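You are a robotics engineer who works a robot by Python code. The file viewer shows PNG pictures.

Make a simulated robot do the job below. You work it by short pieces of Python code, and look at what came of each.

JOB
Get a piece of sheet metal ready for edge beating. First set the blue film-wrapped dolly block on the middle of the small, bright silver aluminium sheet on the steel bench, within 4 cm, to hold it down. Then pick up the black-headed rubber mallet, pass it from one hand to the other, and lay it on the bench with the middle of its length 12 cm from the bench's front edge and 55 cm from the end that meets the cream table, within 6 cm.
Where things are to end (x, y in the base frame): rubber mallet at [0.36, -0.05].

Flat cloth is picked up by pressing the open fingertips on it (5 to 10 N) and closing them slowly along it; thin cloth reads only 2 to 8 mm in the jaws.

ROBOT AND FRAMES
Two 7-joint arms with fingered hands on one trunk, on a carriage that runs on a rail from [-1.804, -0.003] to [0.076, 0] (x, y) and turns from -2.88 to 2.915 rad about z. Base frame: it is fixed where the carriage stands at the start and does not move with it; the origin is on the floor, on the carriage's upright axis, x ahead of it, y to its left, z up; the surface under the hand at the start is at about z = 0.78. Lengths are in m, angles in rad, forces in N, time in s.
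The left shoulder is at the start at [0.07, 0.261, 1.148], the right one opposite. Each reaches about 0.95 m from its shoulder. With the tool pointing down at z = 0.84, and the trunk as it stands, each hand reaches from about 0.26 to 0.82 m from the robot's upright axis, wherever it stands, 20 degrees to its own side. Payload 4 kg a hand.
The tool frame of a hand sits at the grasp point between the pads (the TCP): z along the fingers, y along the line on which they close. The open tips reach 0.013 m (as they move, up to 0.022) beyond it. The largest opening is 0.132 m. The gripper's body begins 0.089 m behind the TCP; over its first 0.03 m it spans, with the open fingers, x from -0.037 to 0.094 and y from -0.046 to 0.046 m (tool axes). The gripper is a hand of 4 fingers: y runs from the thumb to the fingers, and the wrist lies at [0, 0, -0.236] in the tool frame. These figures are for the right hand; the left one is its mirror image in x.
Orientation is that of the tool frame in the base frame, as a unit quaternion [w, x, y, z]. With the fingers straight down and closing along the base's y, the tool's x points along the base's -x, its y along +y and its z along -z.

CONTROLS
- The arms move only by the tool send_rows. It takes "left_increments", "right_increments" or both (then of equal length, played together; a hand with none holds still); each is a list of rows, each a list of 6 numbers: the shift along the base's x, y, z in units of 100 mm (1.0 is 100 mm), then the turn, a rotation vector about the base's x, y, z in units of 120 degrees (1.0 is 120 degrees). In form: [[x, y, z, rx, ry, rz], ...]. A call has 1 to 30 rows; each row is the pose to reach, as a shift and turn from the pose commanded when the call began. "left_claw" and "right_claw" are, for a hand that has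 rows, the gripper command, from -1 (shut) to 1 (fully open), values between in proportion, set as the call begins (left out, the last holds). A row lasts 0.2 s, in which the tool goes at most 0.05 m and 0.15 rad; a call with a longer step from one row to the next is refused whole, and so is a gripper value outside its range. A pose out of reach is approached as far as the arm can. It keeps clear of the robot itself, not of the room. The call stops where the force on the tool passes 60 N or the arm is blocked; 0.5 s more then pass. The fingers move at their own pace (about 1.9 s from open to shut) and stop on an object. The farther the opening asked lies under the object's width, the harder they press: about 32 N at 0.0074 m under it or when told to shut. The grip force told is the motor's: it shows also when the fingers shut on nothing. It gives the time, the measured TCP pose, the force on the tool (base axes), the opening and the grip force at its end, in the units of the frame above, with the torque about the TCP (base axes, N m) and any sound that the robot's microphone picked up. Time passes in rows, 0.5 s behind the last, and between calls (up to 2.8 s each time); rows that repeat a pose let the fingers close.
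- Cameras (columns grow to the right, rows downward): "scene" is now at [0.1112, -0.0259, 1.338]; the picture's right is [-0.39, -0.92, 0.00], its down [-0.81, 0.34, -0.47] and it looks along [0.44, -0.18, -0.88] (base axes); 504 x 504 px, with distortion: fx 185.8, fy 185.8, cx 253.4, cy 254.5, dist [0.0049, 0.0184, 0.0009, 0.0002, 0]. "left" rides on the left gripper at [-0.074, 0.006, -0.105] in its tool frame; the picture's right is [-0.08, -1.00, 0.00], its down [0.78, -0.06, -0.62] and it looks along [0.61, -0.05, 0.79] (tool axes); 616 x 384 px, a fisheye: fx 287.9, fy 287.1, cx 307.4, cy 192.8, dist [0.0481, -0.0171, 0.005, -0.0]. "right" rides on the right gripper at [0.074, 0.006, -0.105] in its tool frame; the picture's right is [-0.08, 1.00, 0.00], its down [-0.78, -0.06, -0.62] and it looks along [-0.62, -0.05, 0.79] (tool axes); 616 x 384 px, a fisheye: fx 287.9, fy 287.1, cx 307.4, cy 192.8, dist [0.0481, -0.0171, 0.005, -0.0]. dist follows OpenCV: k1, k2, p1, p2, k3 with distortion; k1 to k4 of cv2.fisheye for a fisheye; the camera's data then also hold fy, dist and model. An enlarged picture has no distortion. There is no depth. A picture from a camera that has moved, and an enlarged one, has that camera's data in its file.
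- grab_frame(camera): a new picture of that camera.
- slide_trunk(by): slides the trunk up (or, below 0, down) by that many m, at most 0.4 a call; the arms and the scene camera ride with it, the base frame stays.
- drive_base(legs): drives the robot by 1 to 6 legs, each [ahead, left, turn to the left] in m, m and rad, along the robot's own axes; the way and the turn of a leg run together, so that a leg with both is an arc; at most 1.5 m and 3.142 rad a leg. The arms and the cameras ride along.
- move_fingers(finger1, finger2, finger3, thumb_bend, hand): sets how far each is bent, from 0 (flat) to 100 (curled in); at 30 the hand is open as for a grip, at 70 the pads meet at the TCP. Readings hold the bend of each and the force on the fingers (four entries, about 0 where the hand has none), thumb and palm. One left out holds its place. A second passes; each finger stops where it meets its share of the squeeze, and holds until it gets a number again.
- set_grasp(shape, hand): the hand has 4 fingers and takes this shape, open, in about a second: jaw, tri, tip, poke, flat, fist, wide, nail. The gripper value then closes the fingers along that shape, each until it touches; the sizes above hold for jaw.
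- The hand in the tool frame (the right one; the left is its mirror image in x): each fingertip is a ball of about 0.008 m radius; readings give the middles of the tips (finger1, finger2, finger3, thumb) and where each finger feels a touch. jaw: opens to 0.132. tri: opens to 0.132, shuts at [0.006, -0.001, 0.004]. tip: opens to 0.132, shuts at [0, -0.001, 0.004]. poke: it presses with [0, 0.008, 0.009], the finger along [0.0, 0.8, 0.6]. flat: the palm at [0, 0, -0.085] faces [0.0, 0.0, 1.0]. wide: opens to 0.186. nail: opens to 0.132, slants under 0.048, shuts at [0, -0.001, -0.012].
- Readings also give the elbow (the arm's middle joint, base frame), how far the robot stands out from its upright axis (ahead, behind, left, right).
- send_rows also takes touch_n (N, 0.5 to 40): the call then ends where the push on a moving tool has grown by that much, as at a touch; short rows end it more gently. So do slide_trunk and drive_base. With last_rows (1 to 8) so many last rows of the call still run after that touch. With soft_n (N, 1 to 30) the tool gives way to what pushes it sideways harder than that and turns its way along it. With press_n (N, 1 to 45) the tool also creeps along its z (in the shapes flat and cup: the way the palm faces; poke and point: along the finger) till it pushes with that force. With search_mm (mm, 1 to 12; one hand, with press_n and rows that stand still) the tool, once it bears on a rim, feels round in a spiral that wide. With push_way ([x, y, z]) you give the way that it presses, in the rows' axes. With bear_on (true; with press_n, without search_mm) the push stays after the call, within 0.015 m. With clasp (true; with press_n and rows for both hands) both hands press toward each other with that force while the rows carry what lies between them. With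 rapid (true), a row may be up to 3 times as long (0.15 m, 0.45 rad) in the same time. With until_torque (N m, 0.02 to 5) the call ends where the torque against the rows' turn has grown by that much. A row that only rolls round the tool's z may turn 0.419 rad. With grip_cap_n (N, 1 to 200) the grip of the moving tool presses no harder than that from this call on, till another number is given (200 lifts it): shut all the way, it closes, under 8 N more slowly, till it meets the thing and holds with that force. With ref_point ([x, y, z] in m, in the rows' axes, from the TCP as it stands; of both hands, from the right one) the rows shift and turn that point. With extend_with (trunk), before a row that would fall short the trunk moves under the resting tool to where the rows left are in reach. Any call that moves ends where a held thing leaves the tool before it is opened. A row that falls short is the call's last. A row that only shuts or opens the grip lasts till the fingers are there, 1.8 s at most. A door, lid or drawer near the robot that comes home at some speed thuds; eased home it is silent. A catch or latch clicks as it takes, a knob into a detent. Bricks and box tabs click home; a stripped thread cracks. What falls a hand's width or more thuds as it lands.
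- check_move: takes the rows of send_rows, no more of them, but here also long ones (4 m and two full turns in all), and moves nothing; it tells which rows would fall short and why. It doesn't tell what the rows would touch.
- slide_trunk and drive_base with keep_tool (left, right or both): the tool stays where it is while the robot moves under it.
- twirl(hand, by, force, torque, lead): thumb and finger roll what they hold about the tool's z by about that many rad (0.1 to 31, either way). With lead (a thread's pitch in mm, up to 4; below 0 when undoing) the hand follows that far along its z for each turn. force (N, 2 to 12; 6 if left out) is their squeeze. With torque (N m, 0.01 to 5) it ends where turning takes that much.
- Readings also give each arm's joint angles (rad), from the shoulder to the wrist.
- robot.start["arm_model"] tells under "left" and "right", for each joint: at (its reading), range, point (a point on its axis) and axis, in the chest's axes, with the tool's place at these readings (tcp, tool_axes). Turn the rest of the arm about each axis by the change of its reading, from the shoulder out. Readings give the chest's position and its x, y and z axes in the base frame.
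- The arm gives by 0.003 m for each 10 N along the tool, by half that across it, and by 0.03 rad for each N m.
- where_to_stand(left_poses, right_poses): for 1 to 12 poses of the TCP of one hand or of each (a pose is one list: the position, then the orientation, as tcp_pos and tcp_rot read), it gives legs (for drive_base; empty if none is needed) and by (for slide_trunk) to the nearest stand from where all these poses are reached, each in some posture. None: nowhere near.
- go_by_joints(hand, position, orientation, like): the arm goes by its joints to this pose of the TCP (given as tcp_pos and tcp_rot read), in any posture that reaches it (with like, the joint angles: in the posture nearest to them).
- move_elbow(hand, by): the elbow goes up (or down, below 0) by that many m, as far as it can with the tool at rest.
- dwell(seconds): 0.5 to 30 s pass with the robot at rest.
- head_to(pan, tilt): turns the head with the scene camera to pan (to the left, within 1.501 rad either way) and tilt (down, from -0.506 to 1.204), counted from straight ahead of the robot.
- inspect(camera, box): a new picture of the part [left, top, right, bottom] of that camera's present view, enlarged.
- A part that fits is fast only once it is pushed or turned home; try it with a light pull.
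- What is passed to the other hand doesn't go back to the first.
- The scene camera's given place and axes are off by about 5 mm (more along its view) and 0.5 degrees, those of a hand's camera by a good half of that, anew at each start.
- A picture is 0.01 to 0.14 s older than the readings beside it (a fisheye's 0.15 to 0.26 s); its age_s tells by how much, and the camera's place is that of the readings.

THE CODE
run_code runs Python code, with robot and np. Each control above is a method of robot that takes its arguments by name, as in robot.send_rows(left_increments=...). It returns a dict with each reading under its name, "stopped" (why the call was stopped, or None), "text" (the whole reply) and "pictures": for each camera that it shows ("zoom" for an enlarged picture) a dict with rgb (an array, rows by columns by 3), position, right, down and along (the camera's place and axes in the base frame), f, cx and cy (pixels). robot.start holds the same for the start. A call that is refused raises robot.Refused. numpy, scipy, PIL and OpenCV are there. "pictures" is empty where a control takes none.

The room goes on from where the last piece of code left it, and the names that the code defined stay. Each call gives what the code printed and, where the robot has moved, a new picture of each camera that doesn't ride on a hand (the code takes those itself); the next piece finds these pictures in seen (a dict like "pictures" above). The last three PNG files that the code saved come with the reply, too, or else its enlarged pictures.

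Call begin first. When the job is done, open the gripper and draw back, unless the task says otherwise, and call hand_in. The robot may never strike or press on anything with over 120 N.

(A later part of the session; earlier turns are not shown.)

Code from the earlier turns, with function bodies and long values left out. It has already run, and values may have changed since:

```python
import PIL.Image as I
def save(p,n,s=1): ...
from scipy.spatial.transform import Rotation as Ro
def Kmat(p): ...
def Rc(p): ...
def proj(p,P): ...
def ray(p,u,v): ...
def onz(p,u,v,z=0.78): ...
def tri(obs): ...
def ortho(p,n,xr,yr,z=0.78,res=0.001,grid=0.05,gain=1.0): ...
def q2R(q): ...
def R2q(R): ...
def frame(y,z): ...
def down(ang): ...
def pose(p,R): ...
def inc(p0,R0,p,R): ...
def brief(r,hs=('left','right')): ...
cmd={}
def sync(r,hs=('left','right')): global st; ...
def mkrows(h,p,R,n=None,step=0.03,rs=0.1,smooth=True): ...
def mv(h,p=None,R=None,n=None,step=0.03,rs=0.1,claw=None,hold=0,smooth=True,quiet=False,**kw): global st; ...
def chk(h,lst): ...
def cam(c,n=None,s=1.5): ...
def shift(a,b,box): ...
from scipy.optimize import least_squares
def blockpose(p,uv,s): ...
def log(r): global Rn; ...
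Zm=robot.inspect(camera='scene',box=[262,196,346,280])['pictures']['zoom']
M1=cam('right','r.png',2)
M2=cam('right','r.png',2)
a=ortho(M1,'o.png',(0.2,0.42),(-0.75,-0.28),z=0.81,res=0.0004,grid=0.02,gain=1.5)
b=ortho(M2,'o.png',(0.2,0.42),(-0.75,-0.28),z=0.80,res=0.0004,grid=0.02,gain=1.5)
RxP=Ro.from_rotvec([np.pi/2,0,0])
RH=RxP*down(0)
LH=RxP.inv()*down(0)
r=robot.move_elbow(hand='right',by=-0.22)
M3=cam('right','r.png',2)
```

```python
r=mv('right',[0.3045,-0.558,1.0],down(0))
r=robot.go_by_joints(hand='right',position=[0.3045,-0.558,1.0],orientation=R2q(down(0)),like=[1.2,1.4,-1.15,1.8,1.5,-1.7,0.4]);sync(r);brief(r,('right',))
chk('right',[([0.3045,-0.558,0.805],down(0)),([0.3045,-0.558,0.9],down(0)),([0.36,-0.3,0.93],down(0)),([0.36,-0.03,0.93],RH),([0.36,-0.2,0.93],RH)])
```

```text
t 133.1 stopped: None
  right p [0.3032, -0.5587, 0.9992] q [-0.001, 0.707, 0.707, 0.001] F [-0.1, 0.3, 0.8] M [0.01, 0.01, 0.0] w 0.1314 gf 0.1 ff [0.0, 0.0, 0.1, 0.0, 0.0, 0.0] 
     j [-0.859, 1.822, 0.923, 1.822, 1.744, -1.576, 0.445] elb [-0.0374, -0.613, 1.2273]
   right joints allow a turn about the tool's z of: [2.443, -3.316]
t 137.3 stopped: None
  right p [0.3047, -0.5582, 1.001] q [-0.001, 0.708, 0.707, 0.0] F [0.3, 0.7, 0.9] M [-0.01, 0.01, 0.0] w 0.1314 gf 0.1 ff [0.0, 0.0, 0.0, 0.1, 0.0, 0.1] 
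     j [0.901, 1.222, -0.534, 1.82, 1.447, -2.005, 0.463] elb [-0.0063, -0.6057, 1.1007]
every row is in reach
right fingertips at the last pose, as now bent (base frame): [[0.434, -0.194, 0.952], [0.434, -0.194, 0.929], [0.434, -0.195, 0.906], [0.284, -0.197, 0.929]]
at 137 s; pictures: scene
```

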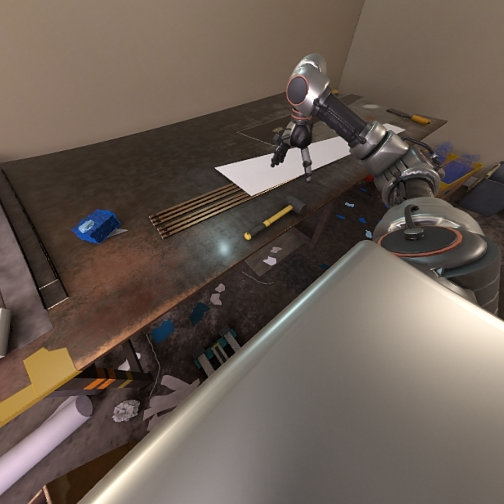

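```python
r=mv('right',[0.3045,-0.558,0.86],down(0),claw=0.0,step=0.02,hold=3)
M4=cam('right','r.png',2)
print(tri([(M1,579/2,237/2),(M2,623/2,420/2),(M3,627/2,262/2)]))
print(r['right_fingertips'])
ortho(M4,'o.png',(0.24,0.37),(-0.70,-0.45),z=0.806,res=0.00025,grid=0.01,gain=1.5);
```

```text
t 140.2 stopped: None
  right p [0.3037, -0.556, 0.8585] q [-0.001, 0.708, 0.707, 0.0] F [0.2, -0.3, 0.0] M [0.01, 0.01, -0.02] w 0.0651 gf 0.0 ff [0.0, 0.0, 0.0, 0.1, 0.0, 0.0] 
     j [0.73, 1.283, -0.764, 1.817, 1.361, -1.611, 0.443] elb [-0.0341, -0.6135, 1.0892]
   right joints allow a turn about the tool's z of: [2.618, -3.316]
(array([ 0.3045, -0.6028,  0.8062]), [array([0.1, 0.6]), array([0.1, 0.1]), array([-0.4, -0.8])])
[[0.0233, 0.0413, 0.0051], [-0.0001, 0.0403, 0.0049], [-0.0234, 0.041, 0.0046], [0.0, -0.0419, 0.004]]
at 140 s; pictures: scene, r.png, o.png
```

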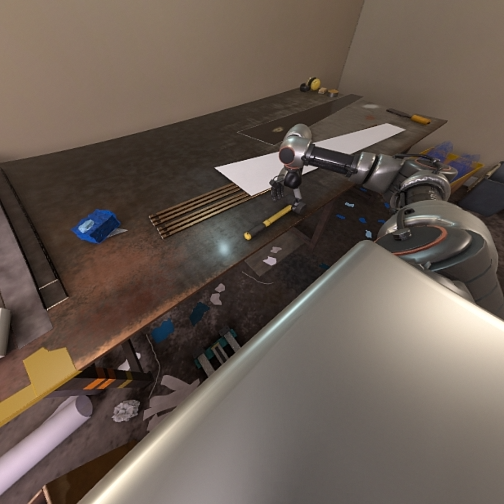

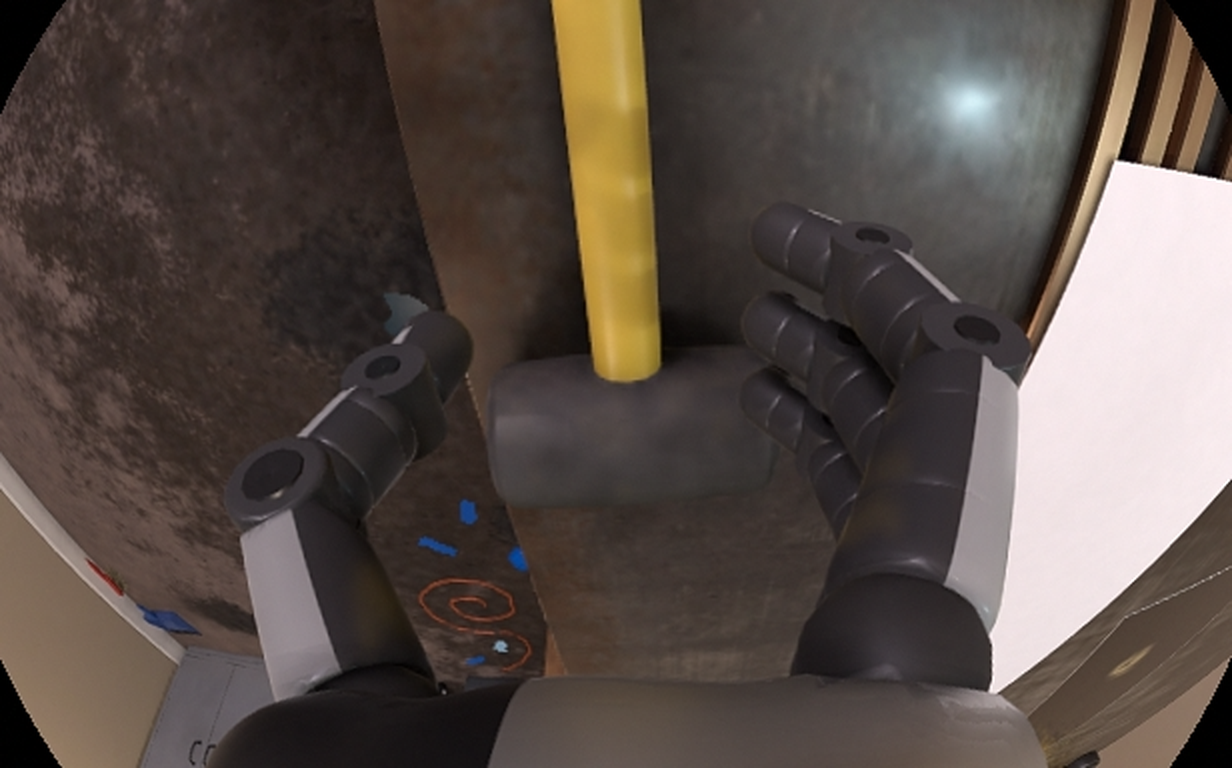

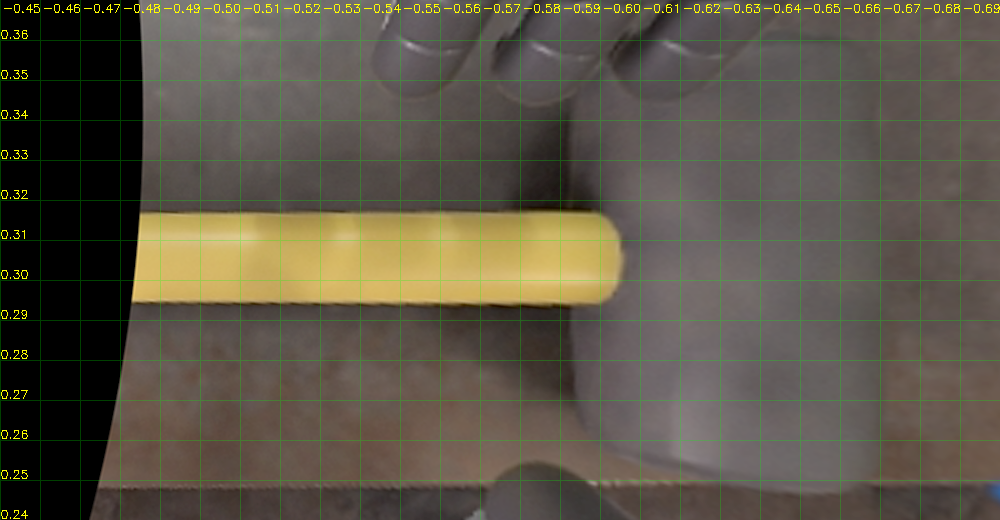

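```python
print(tri([(M1,579/2,237/2),(M2,623/2,420/2),(M3,627/2,262/2),(M4,628/2,382/2)]))
obs=[(M1,610,223),(M1,580,324),(M2,650,400),(M2,622,481),(M3,665,243),(M3,630,362),(M4,675,346),(M4,630,505)]
def f(x):
    o=[]
    for p_,u,v in obs:
        d=ray(p_,u/2,v/2)[1:];d/=np.linalg.norm(d);w=x[:2]-p_['position'][1:]
        o.append(abs(d[0]*w[1]-d[1]*w[0])-x[2])
    return o
o=least_squares(f,[-0.625,0.808,0.03]);print(o.x,o.fun)
# shaft axis from scene zoom, intersected with plane x=0.3045
for u,v in [(700,358),(570,455),(430,562),(280,680),(160,778)]:
    d=ray(Zm,u/2,v/2);o_=Zm['position'];print(o_+d*(0.3045-o_[0])/d[0])
```

```text
(array([ 0.3049, -0.6016,  0.8092]), [array([0.3, 0.6]), array([0.4, 0.9]), array([ 0.1, -0.6]), array([-1.3, -2. ])])
[-0.6283  0.8024  0.0291] [ 0.0004 -0.0005  0.0011 -0.0016 -0.0002  0.0007 -0.0012  0.0015]
[ 0.3045 -0.6207  0.7941]
[ 0.3045 -0.5509  0.7935]
[ 0.3045 -0.4811  0.7911]
[ 0.3045 -0.4116  0.7866]
[ 0.3045 -0.3592  0.7808]
at 140 s; pictures: none, as the robot has not moved
```

```python
RG=Ro.from_rotvec([-0.06,0,0])*down(0)
r=mv('right',[0.3055,-0.560,0.807],RG,n=10,touch_n=4,hold=2)
cam('right','r0.png',1.5)
if not r['stopped']:
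    r=mv('right',n=8,claw=-1);print(r['right_touch'],r['right_fingertips'])
M5=cam('right','r.png',1.5)
```

```text
t 143.2 stopped: None
  right p [0.3058, -0.5608, 0.8069] q [0.021, 0.706, 0.708, -0.019] F [-0.5, 0.0, 0.1] M [-0.01, 0.03, -0.04] w 0.0648 gf 0.0 ff [0.0, 0.1, 0.1, 0.1, 0.1, 0.1] 
     j [0.663, 1.241, -0.817, 1.787, 1.239, -1.531, 0.452] elb [-0.0325, -0.6044, 1.0705]
   right joints allow a turn about the tool's z of: [2.793, -3.491]
t 147.1 stopped: None
  right p [0.3065, -0.5614, 0.8072] q [0.022, 0.706, 0.708, -0.018] F [0.4, -0.9, 0.7] M [-0.01, -0.06, -0.02] w 0.0192 gf 32.1 ff [9.9, 10.8, 10.0, 0.0, 30.7, 0.1] 
     j [0.661, 1.241, -0.817, 1.789, 1.237, -1.527, 0.452] elb [-0.0325, -0.6044, 1.0705]
   right joints allow a turn about the tool's z of: [2.793, -3.491]
[[0.0226, 0.0111, 0.005], [0.0003, 0.0105, 0.0055], [-0.0238, 0.0108, 0.0051], [-0.0004, -0.0125, 0.0035]] [[0.0233, 0.0169, 0.0043], [-0.0001, 0.0171, 0.0053], [-0.0229, 0.0175, 0.0048], [-0.0003, -0.0176, 0.0027]]
at 147 s; pictures: scene, r0.png, r.png
```

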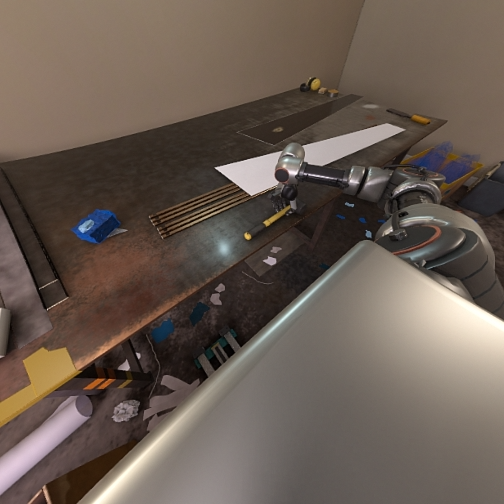

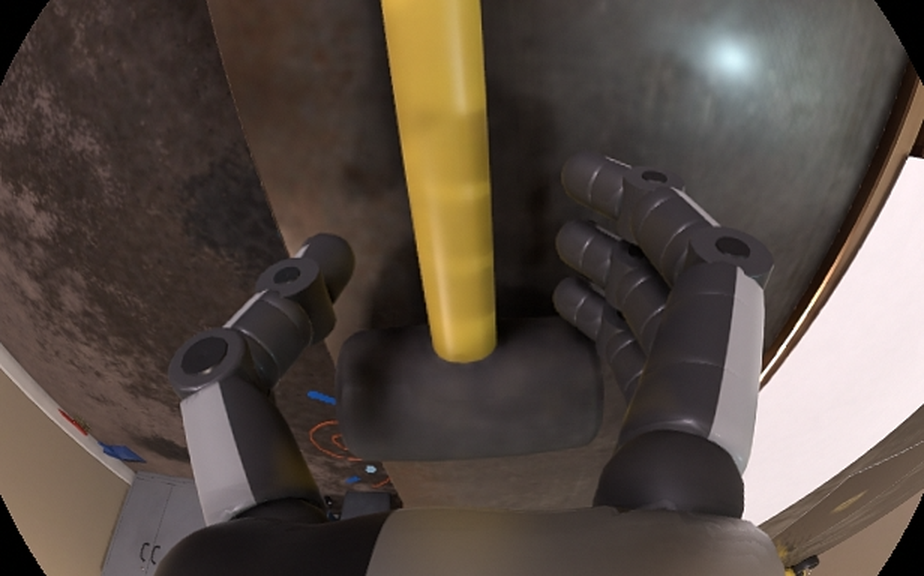

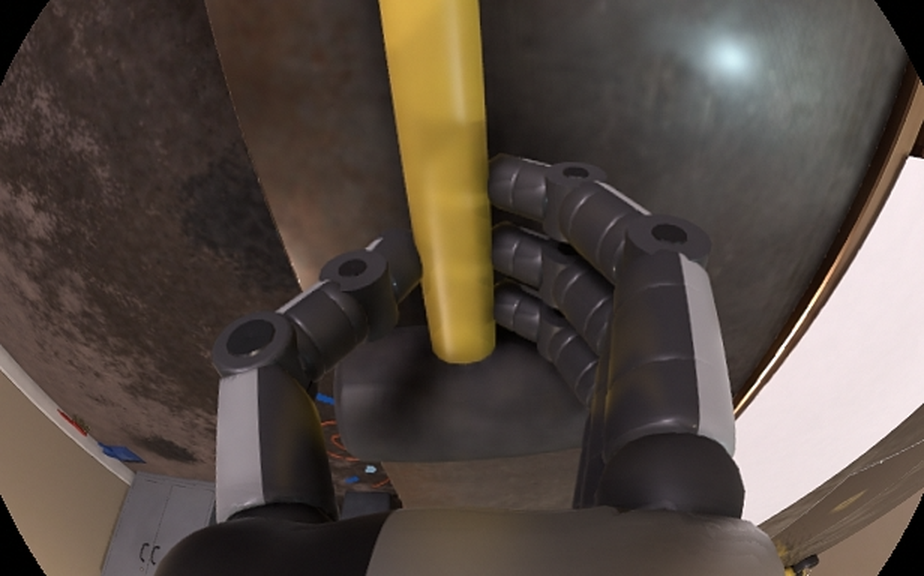

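```python
r=mv('right',cmd['right'][0]+[0,0,0.025],n=10,hold=5);print(r['right_mean force'],r['right_touch'])
M6=cam('right','r.png',1.5)
Zm2=robot.inspect(camera='scene',box=[235,170,319,254])['pictures']['zoom'];save(Zm2,'z1.png',2)
```

```text
t 150.1 stopped: None
  right p [0.3066, -0.562, 0.8331] q [0.023, 0.706, 0.708, -0.021] F [0.4, 0.7, -4.5] M [0.12, 0.02, 0.02] w 0.0188 gf 31.9 ff [10.2, 10.3, 9.5, 0.1, 29.6, 0.0] 
     j [0.695, 1.255, -0.796, 1.813, 1.262, -1.583, 0.457] elb [-0.0323, -0.6073, 1.0798]
   right joints allow a turn about the tool's z of: [2.793, -3.491]
[-0.04, 0.12, -4.82] [[0.0239, 0.0111, 0.0035], [-0.0001, 0.0106, 0.0052], [-0.0235, 0.0112, 0.0043], [0.0008, -0.0121, 0.0032]]
at 150 s; pictures: scene, r.png, z1.png
```

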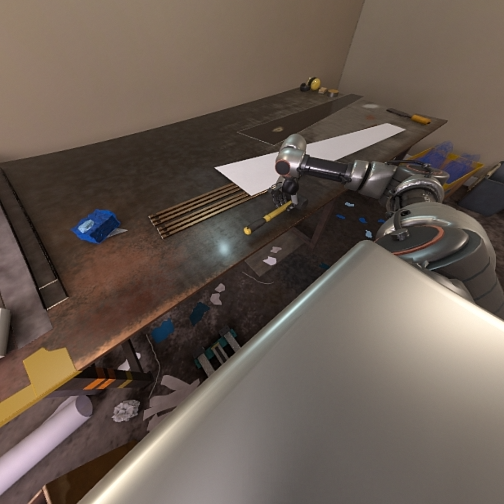

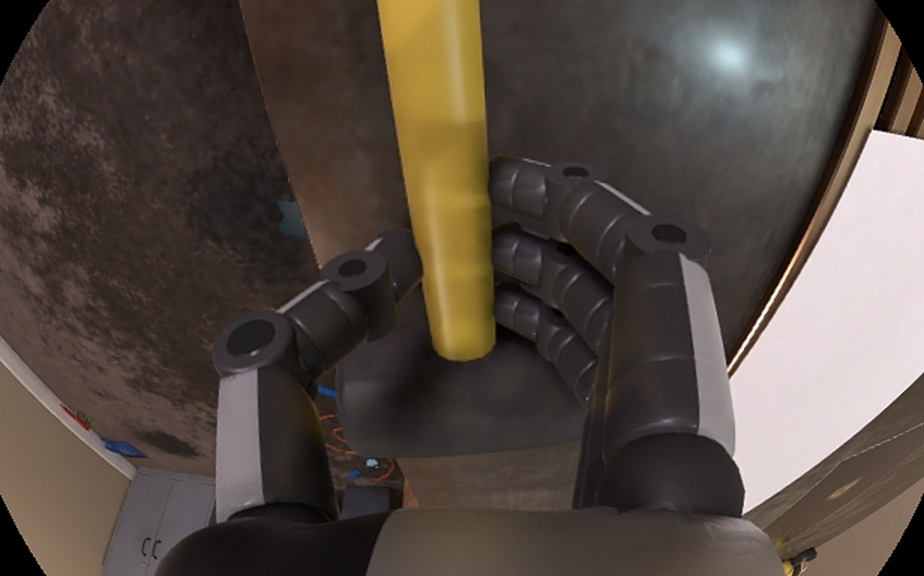

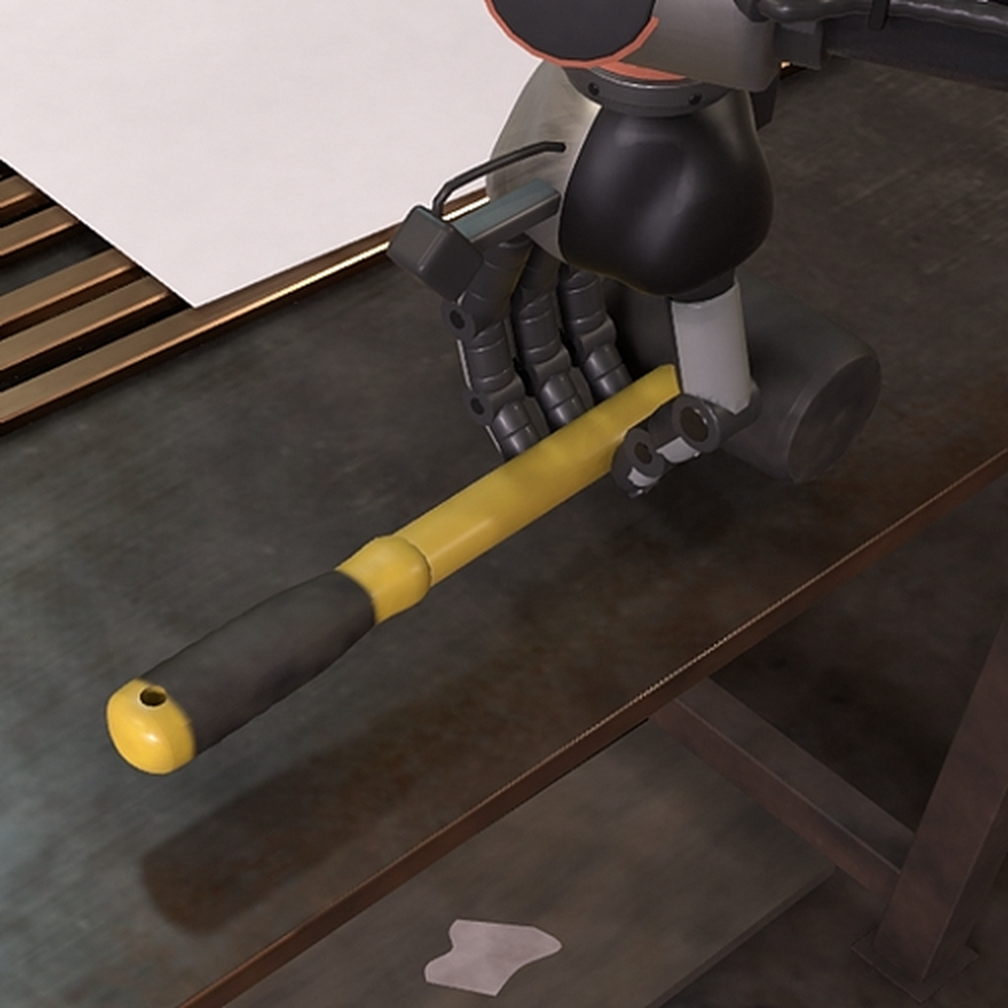

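```python
r=mv('right',[0.32,-0.53,0.92],RG,step=0.015)
sync(r)
r=mv('left',[0.37,0.20,1.08],LH,claw=0.3)
r=mv('right',[0.37,-0.25,0.93],down(0),step=0.02)
chk('right',[([0.37,-0.04,0.93],RH)])
r=mv('right',[0.37,-0.04,0.93],RH,n=28,hold=2);print(r['right_touch'])
robot.head_to(pan=0,tilt=0.7)
H1=cam('right','r.png',1.5);H1l=cam('left','l.png',1.5);H1s=cam('scene','s.png',2)
```

```text
t 152.4 stopped: None
  right p [0.3194, -0.5301, 0.9178] q [0.023, 0.706, 0.708, -0.021] F [-0.6, -0.3, -4.6] M [0.14, 0.01, -0.02] w 0.0188 gf 31.9 ff [10.0, 10.3, 9.6, 0.0, 29.7, 0.1] 
     j [0.873, 1.216, -0.761, 1.878, 1.34, -1.803, 0.534] elb [-0.0048, -0.6056, 1.0941]
   right joints allow a turn about the tool's z of: [2.443, -3.491]
t 158.7 stopped: None
  left p [0.3709, 0.2026, 1.0805] q [0.499, 0.5, 0.501, -0.499] F [0.8, -0.1, -0.3] M [0.03, -0.02, 0.0] w 0.0832 gf 0.0 ff [0.0, 0.1, 0.1, 0.1, 0.1, 0.0] 
     j [0.752, 0.84, -0.693, 1.456, -0.579, 1.229, -3.012] elb [0.0603, 0.5228, 0.9949]
   left joints allow a turn about the tool's z of: [0.175, -6.283]
t 163.4 stopped: None
  right p [0.3708, -0.2489, 0.9298] q [-0.001, 0.708, 0.706, -0.001] F [0.1, -0.9, -4.5] M [0.13, 0.03, -0.01] w 0.0181 gf 31.9 ff [9.6, 10.3, 10.3, 0.0, 30.1, 0.0] 
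     j [1.316, 0.775, -1.257, 1.937, 1.449, -1.761, 1.124] elb [0.1426, -0.4998, 1.1082]
   right joints allow a turn about the tool's z of: [1.92, -4.014]
every row is in reach
right fingertips at the last pose, as now bent (base frame): [[0.385, -0.036, 0.955], [0.385, -0.036, 0.932], [0.385, -0.036, 0.909], [0.351, -0.038, 0.932]]
t 169.5 stopped: None
  right p [0.3675, -0.0409, 0.9318] q [-0.499, 0.501, 0.5, 0.5] F [0.1, 1.1, -5.6] M [-0.04, -0.01, 0.03] w 0.0182 gf 32.0 ff [9.4, 10.7, 11.7, 0.0, 31.7, 0.0] 
     j [0.644, 0.599, -0.682, 1.686, 2.229, -0.948, 0.325] elb [0.0751, -0.4533, 0.9271]
   right joints allow a turn about the tool's z of: [2.967, -3.491]
[[0.0223, 0.0108, 0.0052], [-0.0001, 0.011, 0.0046], [-0.0231, 0.011, 0.0041], [0.001, -0.0117, 0.0035]]
at 171 s; pictures: scene, r.png, l.png, s.png
```

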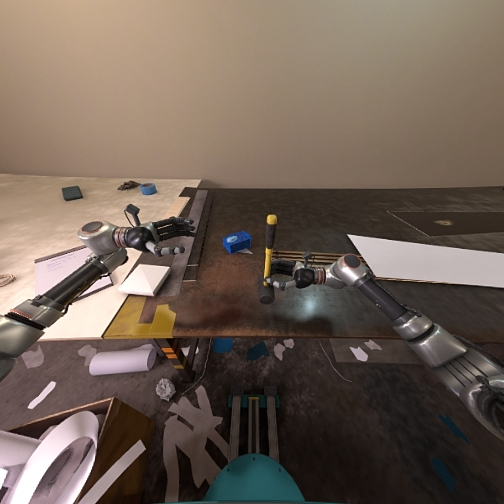

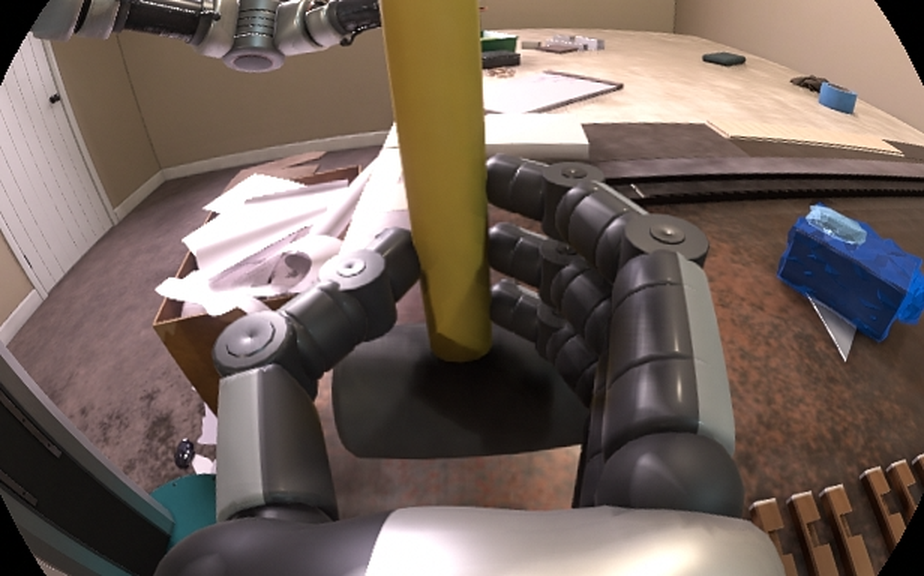

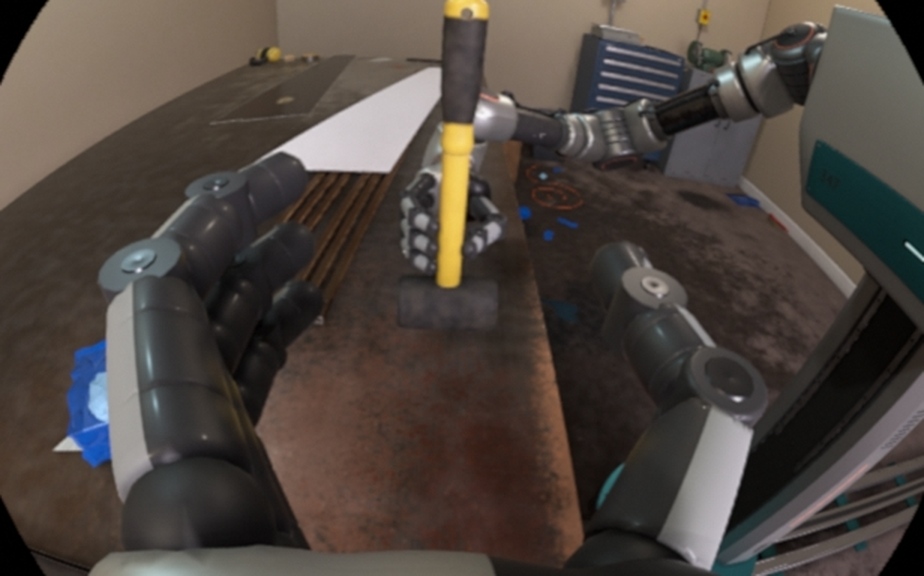

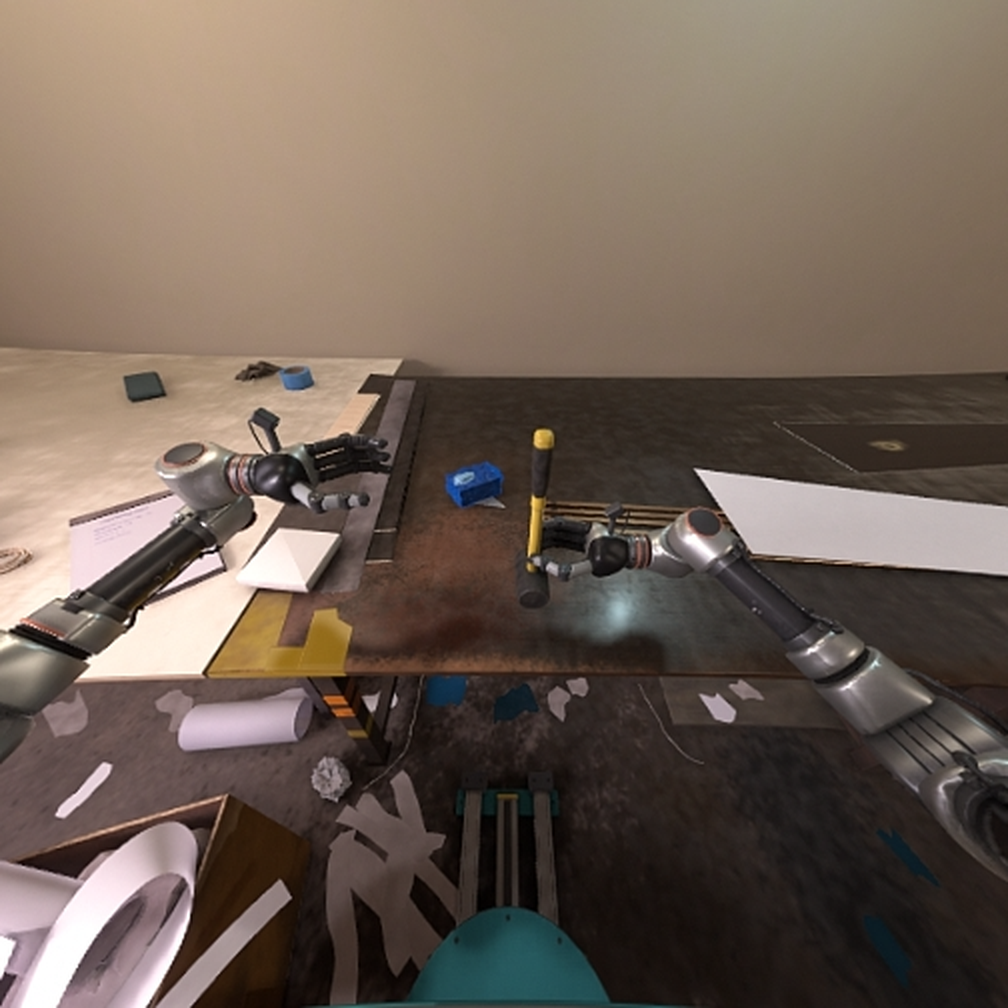

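```python
Zh=robot.inspect(camera='scene',box=[220,205,320,305])['pictures']['zoom'];save(Zh,'z1.png',2)
Zl=robot.inspect(camera='left',box=[195,0,415,220])['pictures']['zoom'];save(Zl,'z2.png',1.5)
r=robot.move_elbow(hand='left',by=0.06);sync(r);brief(r,('left',))
def Rx(a): return Ro.from_rotvec([np.radians(a),0,0])
chk('left',[([0.37,-0.04,1.08],LH),([0.36,0.08,1.05],LH),([0.36,0.08,1.02],LH),([0.36,-0.07,0.95],Rx(45)*LH),([0.36,-0.14,0.80],down(0)),([0.36,-0.14,0.95],down(0))])
```

```text
t 171.4 stopped: None
  left p [0.3711, 0.2024, 1.0804] q [0.498, 0.501, 0.501, -0.5] F [0.1, -1.0, -0.4] M [-0.01, 0.0, 0.03] w 0.0832 gf 0.2 ff [0.0, 0.0, 0.0, 0.1, 0.1, 0.0] 
     j [0.754, 0.84, -0.695, 1.456, -0.579, 1.227, -3.011] elb [0.0587, 0.5256, 0.9956]
   left hand out of reach, approached as far as the arm can: row 1
left hand would fall short: row 5, 6 (row 5: the arm would meet the other arm; short by 0.023 m and 0.122 rad; another posture of the arm reaches the last pose; with extend_with the robot looks for a place from which the rows are in reach)
left fingertips at the last pose, as now bent (base frame): [[0.41, -0.165, 0.944], [0.41, -0.142, 0.944], [0.41, -0.119, 0.944], [0.306, -0.141, 0.947]]
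at 171 s; pictures: scene, z1.png, z2.png
```

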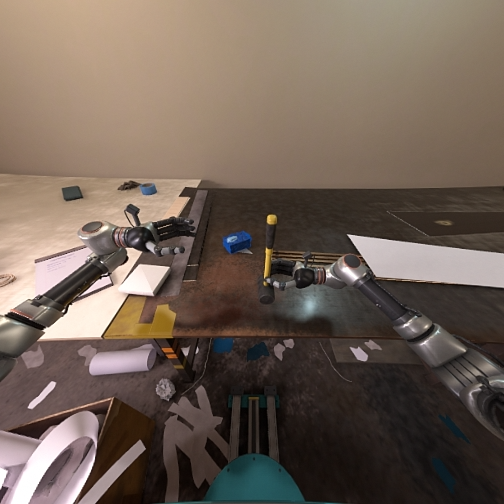

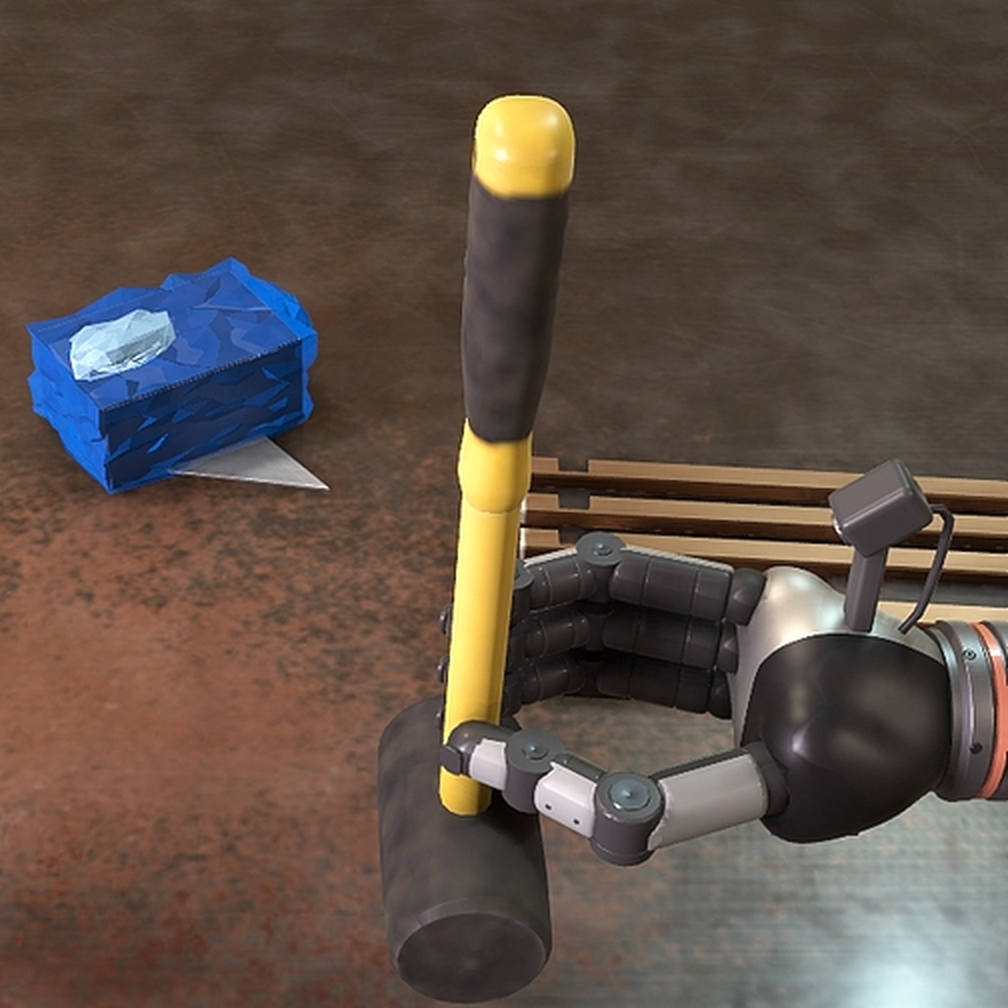

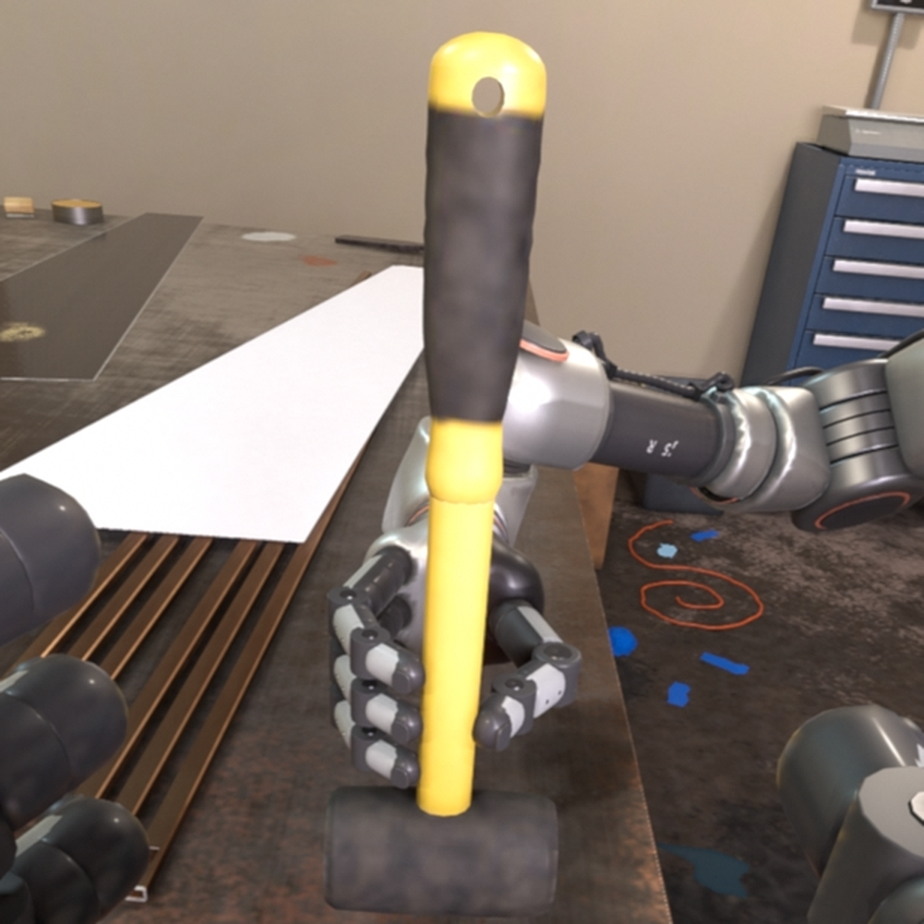

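```python
for a,b in [((521,182),(486,110)),((498,428),(467,418)),((493,500),(461,497)),((473,700),(448,715))]:
    print(tri([(Zh,a[0]/2,a[1]/2),(Zl,b[0]/1.5,b[1]/1.5)]))
print(cmd['right'][0])
r=mv('left',[0.369,0.03,1.09],LH,step=0.02,hold=3)
H2=cam('left','l.png',2)
Zh2=robot.inspect(camera='scene',box=[220,205,320,305])['pictures']['zoom'];save(Zh2,'z1.png',2)
```

```text
(array([ 0.3691, -0.0481,  1.136 ]), [array([ 0.5, -8.1]), array([ 4.1, 10.7])])
(array([ 0.3686, -0.0471,  1.0513]), [array([ 1.1, -4.3]), array([2.6, 4.6])])
(array([ 0.3686, -0.0472,  1.0236]), [array([ 1.3, -4.2]), array([2.6, 4.3])])
(array([ 0.3684, -0.0449,  0.9338]), [array([ 0.6, -1.2]), array([0.8, 1.1])])
[ 0.3675 -0.041   0.9318]
t 174.7 stopped: None
  left p [0.3688, 0.0296, 1.0914] q [-0.501, -0.499, -0.499, 0.502] F [-0.5, -0.1, -0.2] M [-0.01, -0.02, 0.01] w 0.0832 gf 0.0 ff [0.0, 0.0, 0.0, 0.0, 0.1, 0.1] 
     j [0.785, 0.527, -0.712, 1.548, -0.897, 0.986, -2.789] elb [0.1117, 0.4321, 0.9508]
   left joints allow a turn about the tool's z of: [0.349, -6.283]
at 175 s; pictures: scene, l.png, z1.png
```

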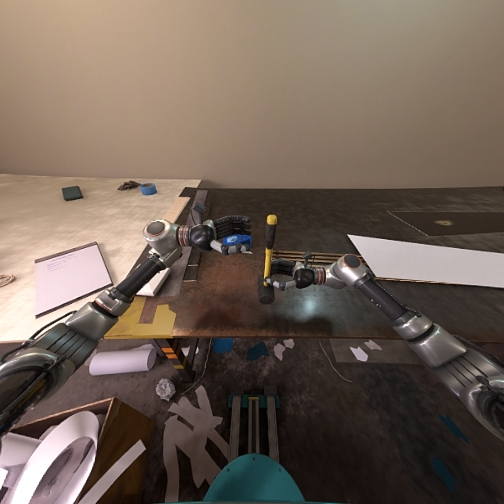

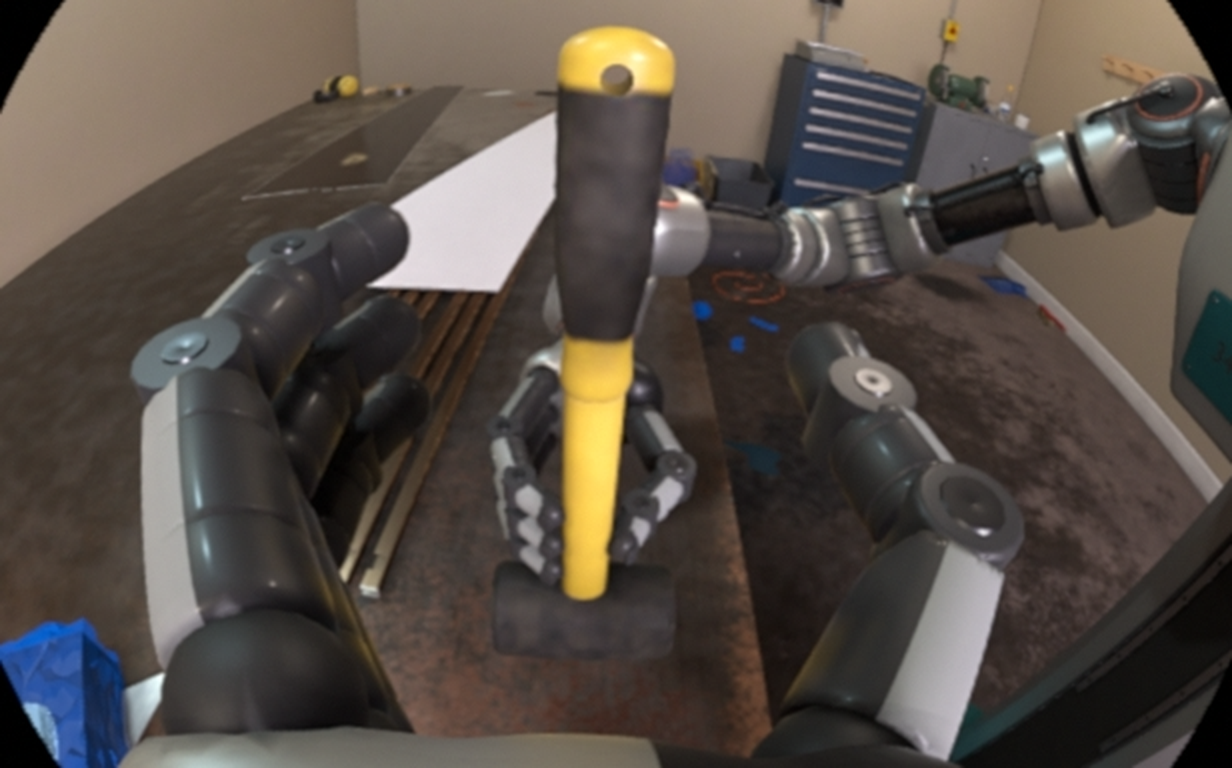

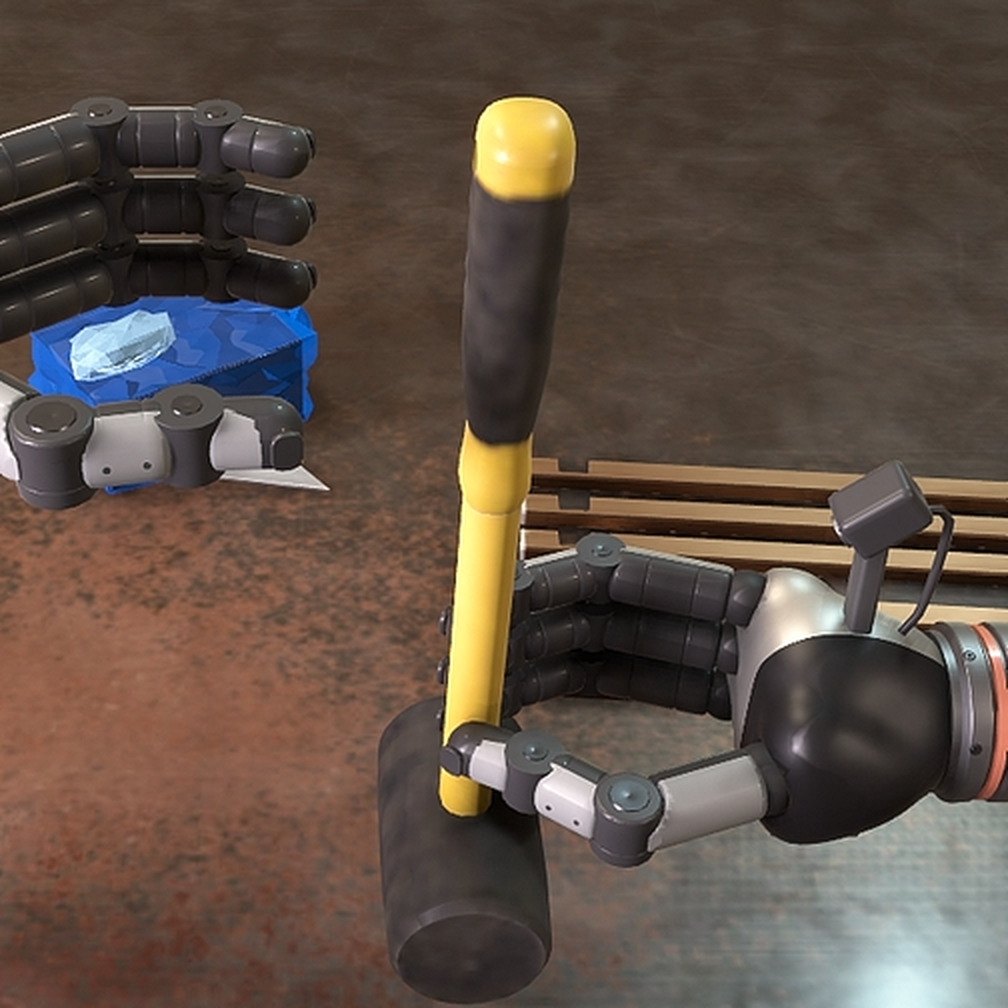

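```python
tips=cmd['left'][1].apply(r['left_fingertips'])+cmd['left'][0];print(tips)
def onx(p,u,v,x):
    d=ray(p,u,v);o=p['position'];return o+d*(x-o[0])/d[0]
for (u,v),t in zip([(286,152),(286,217),(286,281),(276,425)],tips): print(onx(Zh2,u/2,v/2,t[0]))
for u,v in [(521,184),(514,300),(498,430)]: print('handle',onx(Zh2,u/2,v/2,0.368))
tr=cmd['right'][1].apply(r['right_fingertips'])+cmd['right'][0];print(tr, onx(Zh2,468/2,748/2,tr[3][0]))
print(tri([(H2,616/2,80/2),(Zl,488/1.5,96/1.5)]))
```

```text
[[0.4196 0.0244 1.1147]
 [0.4197 0.0231 1.0905]
 [0.4201 0.0229 1.0678]
 [0.3156 0.0268 1.0917]]
[0.4196 0.0163 1.1118]
[0.4197 0.0167 1.0895]
[0.4201 0.0171 1.0662]
[0.3156 0.0168 1.0908]
handle [ 0.368  -0.048   1.1316]
handle [ 0.368  -0.0484  1.0944]
handle [ 0.368  -0.0465  1.0483]
[[ 0.3839 -0.0358  0.9547]
 [ 0.3831 -0.0362  0.9316]
 [ 0.383  -0.038   0.9093]
 [ 0.3499 -0.0382  0.9315]] [ 0.3499 -0.0421  0.9297]
(array([ 0.3723, -0.0136,  1.1443]), [array([1.7, 0.2]), array([-2.2, -0.3])])
at 175 s; pictures: none, as the robot has not moved
```

```python
r=mv('left',[0.3682,-0.0375,1.097],LH,n=10,claw=0.0,touch_n=3,hold=3)
H3=cam('left','l.png',1.5)
Zh3=robot.inspect(camera='scene',box=[220,205,320,305])['pictures']['zoom'];save(Zh3,'z1.png',2)
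```

```text
t 178.4 stopped: None
  left p [0.369, -0.0368, 1.0941] q [-0.5, -0.499, -0.499, 0.502] F [0.0, 0.0, -0.1] M [-0.01, 0.01, 0.0] w 0.0654 gf 0.1 ff [0.0, 0.0, 0.0, 0.0, 0.0, 0.0] 
     j [0.845, 0.424, -0.799, 1.529, -0.96, 0.883, -2.747] elb [0.1364, 0.3948, 0.9551]
   left joints allow a turn about the tool's z of: [0.349, -6.283]
at 178 s; pictures: scene, l.png, z1.png
```

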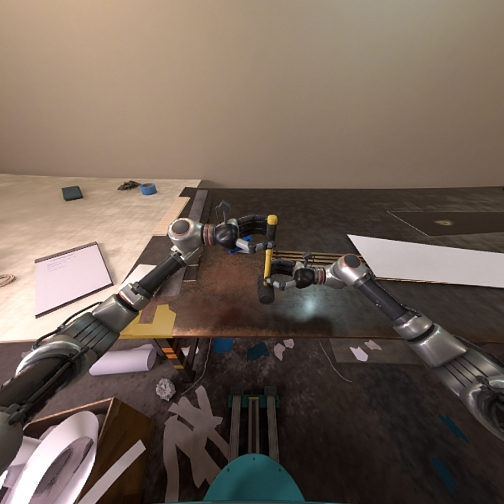

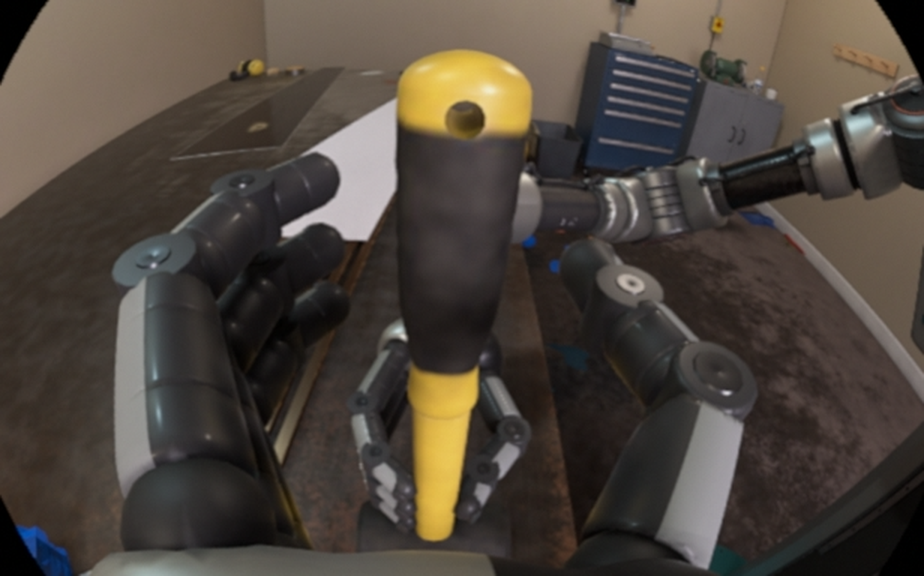

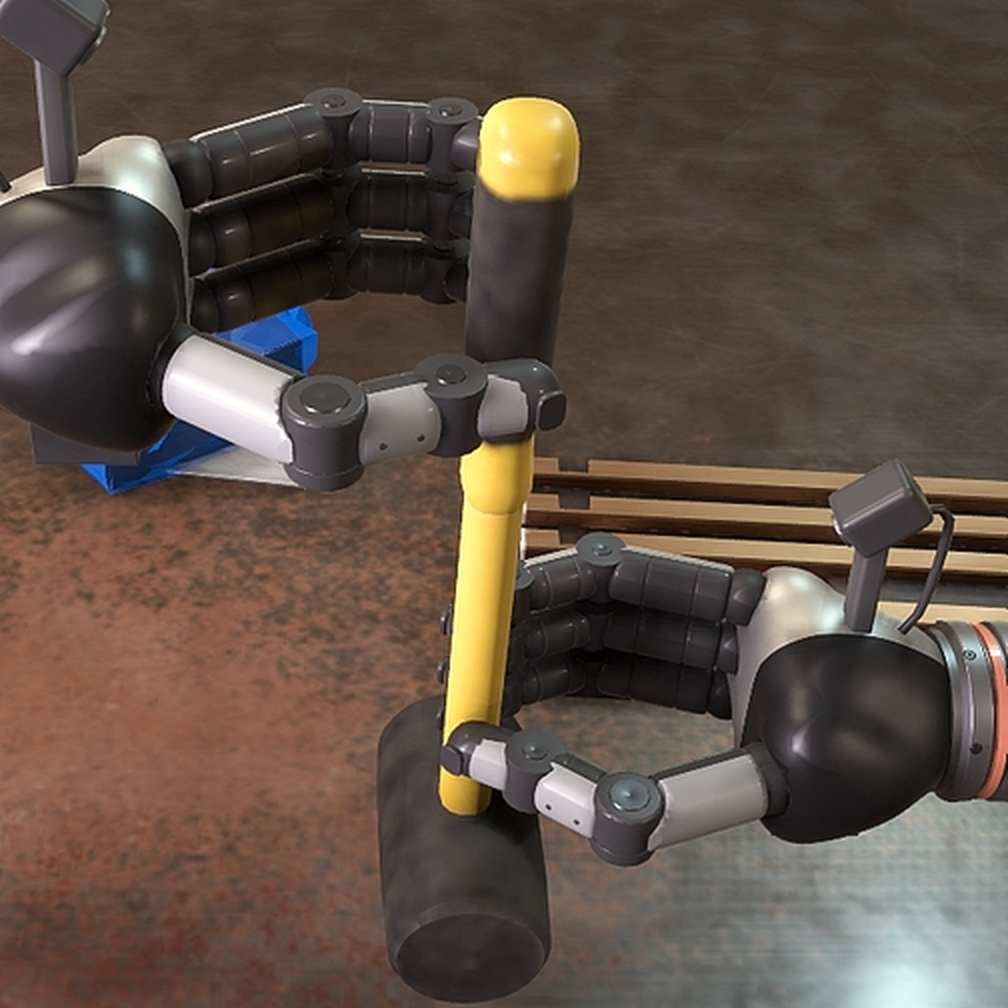

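```python
r=mv('left',n=8,claw=-1,quiet=True);brief(r);print(r['left_touch'],r['left_fingertips'])
H4=cam('left','l.png',1.5)
Zh3=robot.inspect(camera='scene',box=[220,205,320,305])['pictures']['zoom'];save(Zh3,'z1.png',2)
```

```text
t 181.7 stopped: None
  left p [0.3691, -0.0368, 1.094] q [-0.501, -0.498, -0.5, 0.501] F [-0.8, 0.3, 0.2] M [-0.04, 0.02, 0.04] w 0.0275 gf 32.2 ff [10.7, 10.2, 9.6, 0.1, 30.8, 0.0] 
     j [0.843, 0.424, -0.799, 1.529, -0.962, 0.881, -2.745] elb [0.1364, 0.3948, 0.9551]
  right p [0.3676, -0.041, 0.9318] q [-0.498, 0.502, 0.5, 0.5] F [-0.1, -0.3, -4.7] M [-0.03, -0.01, -0.04] w 0.0188 gf 31.1 ff [10.6, 10.7, 10.7, 0.1, 32.0, 0.0] 
     j [0.644, 0.599, -0.682, 1.688, 2.227, -0.944, 0.325] elb [0.0736, -0.4549, 0.9277]
   left joints allow a turn about the tool's z of: [0.349, -6.283]
[[-0.0236, 0.0161, 0.0042], [0.0001, 0.0141, 0.0046], [0.022, 0.0138, 0.0049], [0.0002, -0.0173, 0.0032]] [[-0.0227, 0.0211, 0.0055], [-0.0003, 0.0207, 0.0046], [0.0229, 0.0191, 0.005], [-0.0002, -0.023, 0.0029]]
at 182 s; pictures: scene, l.png, z1.png
```

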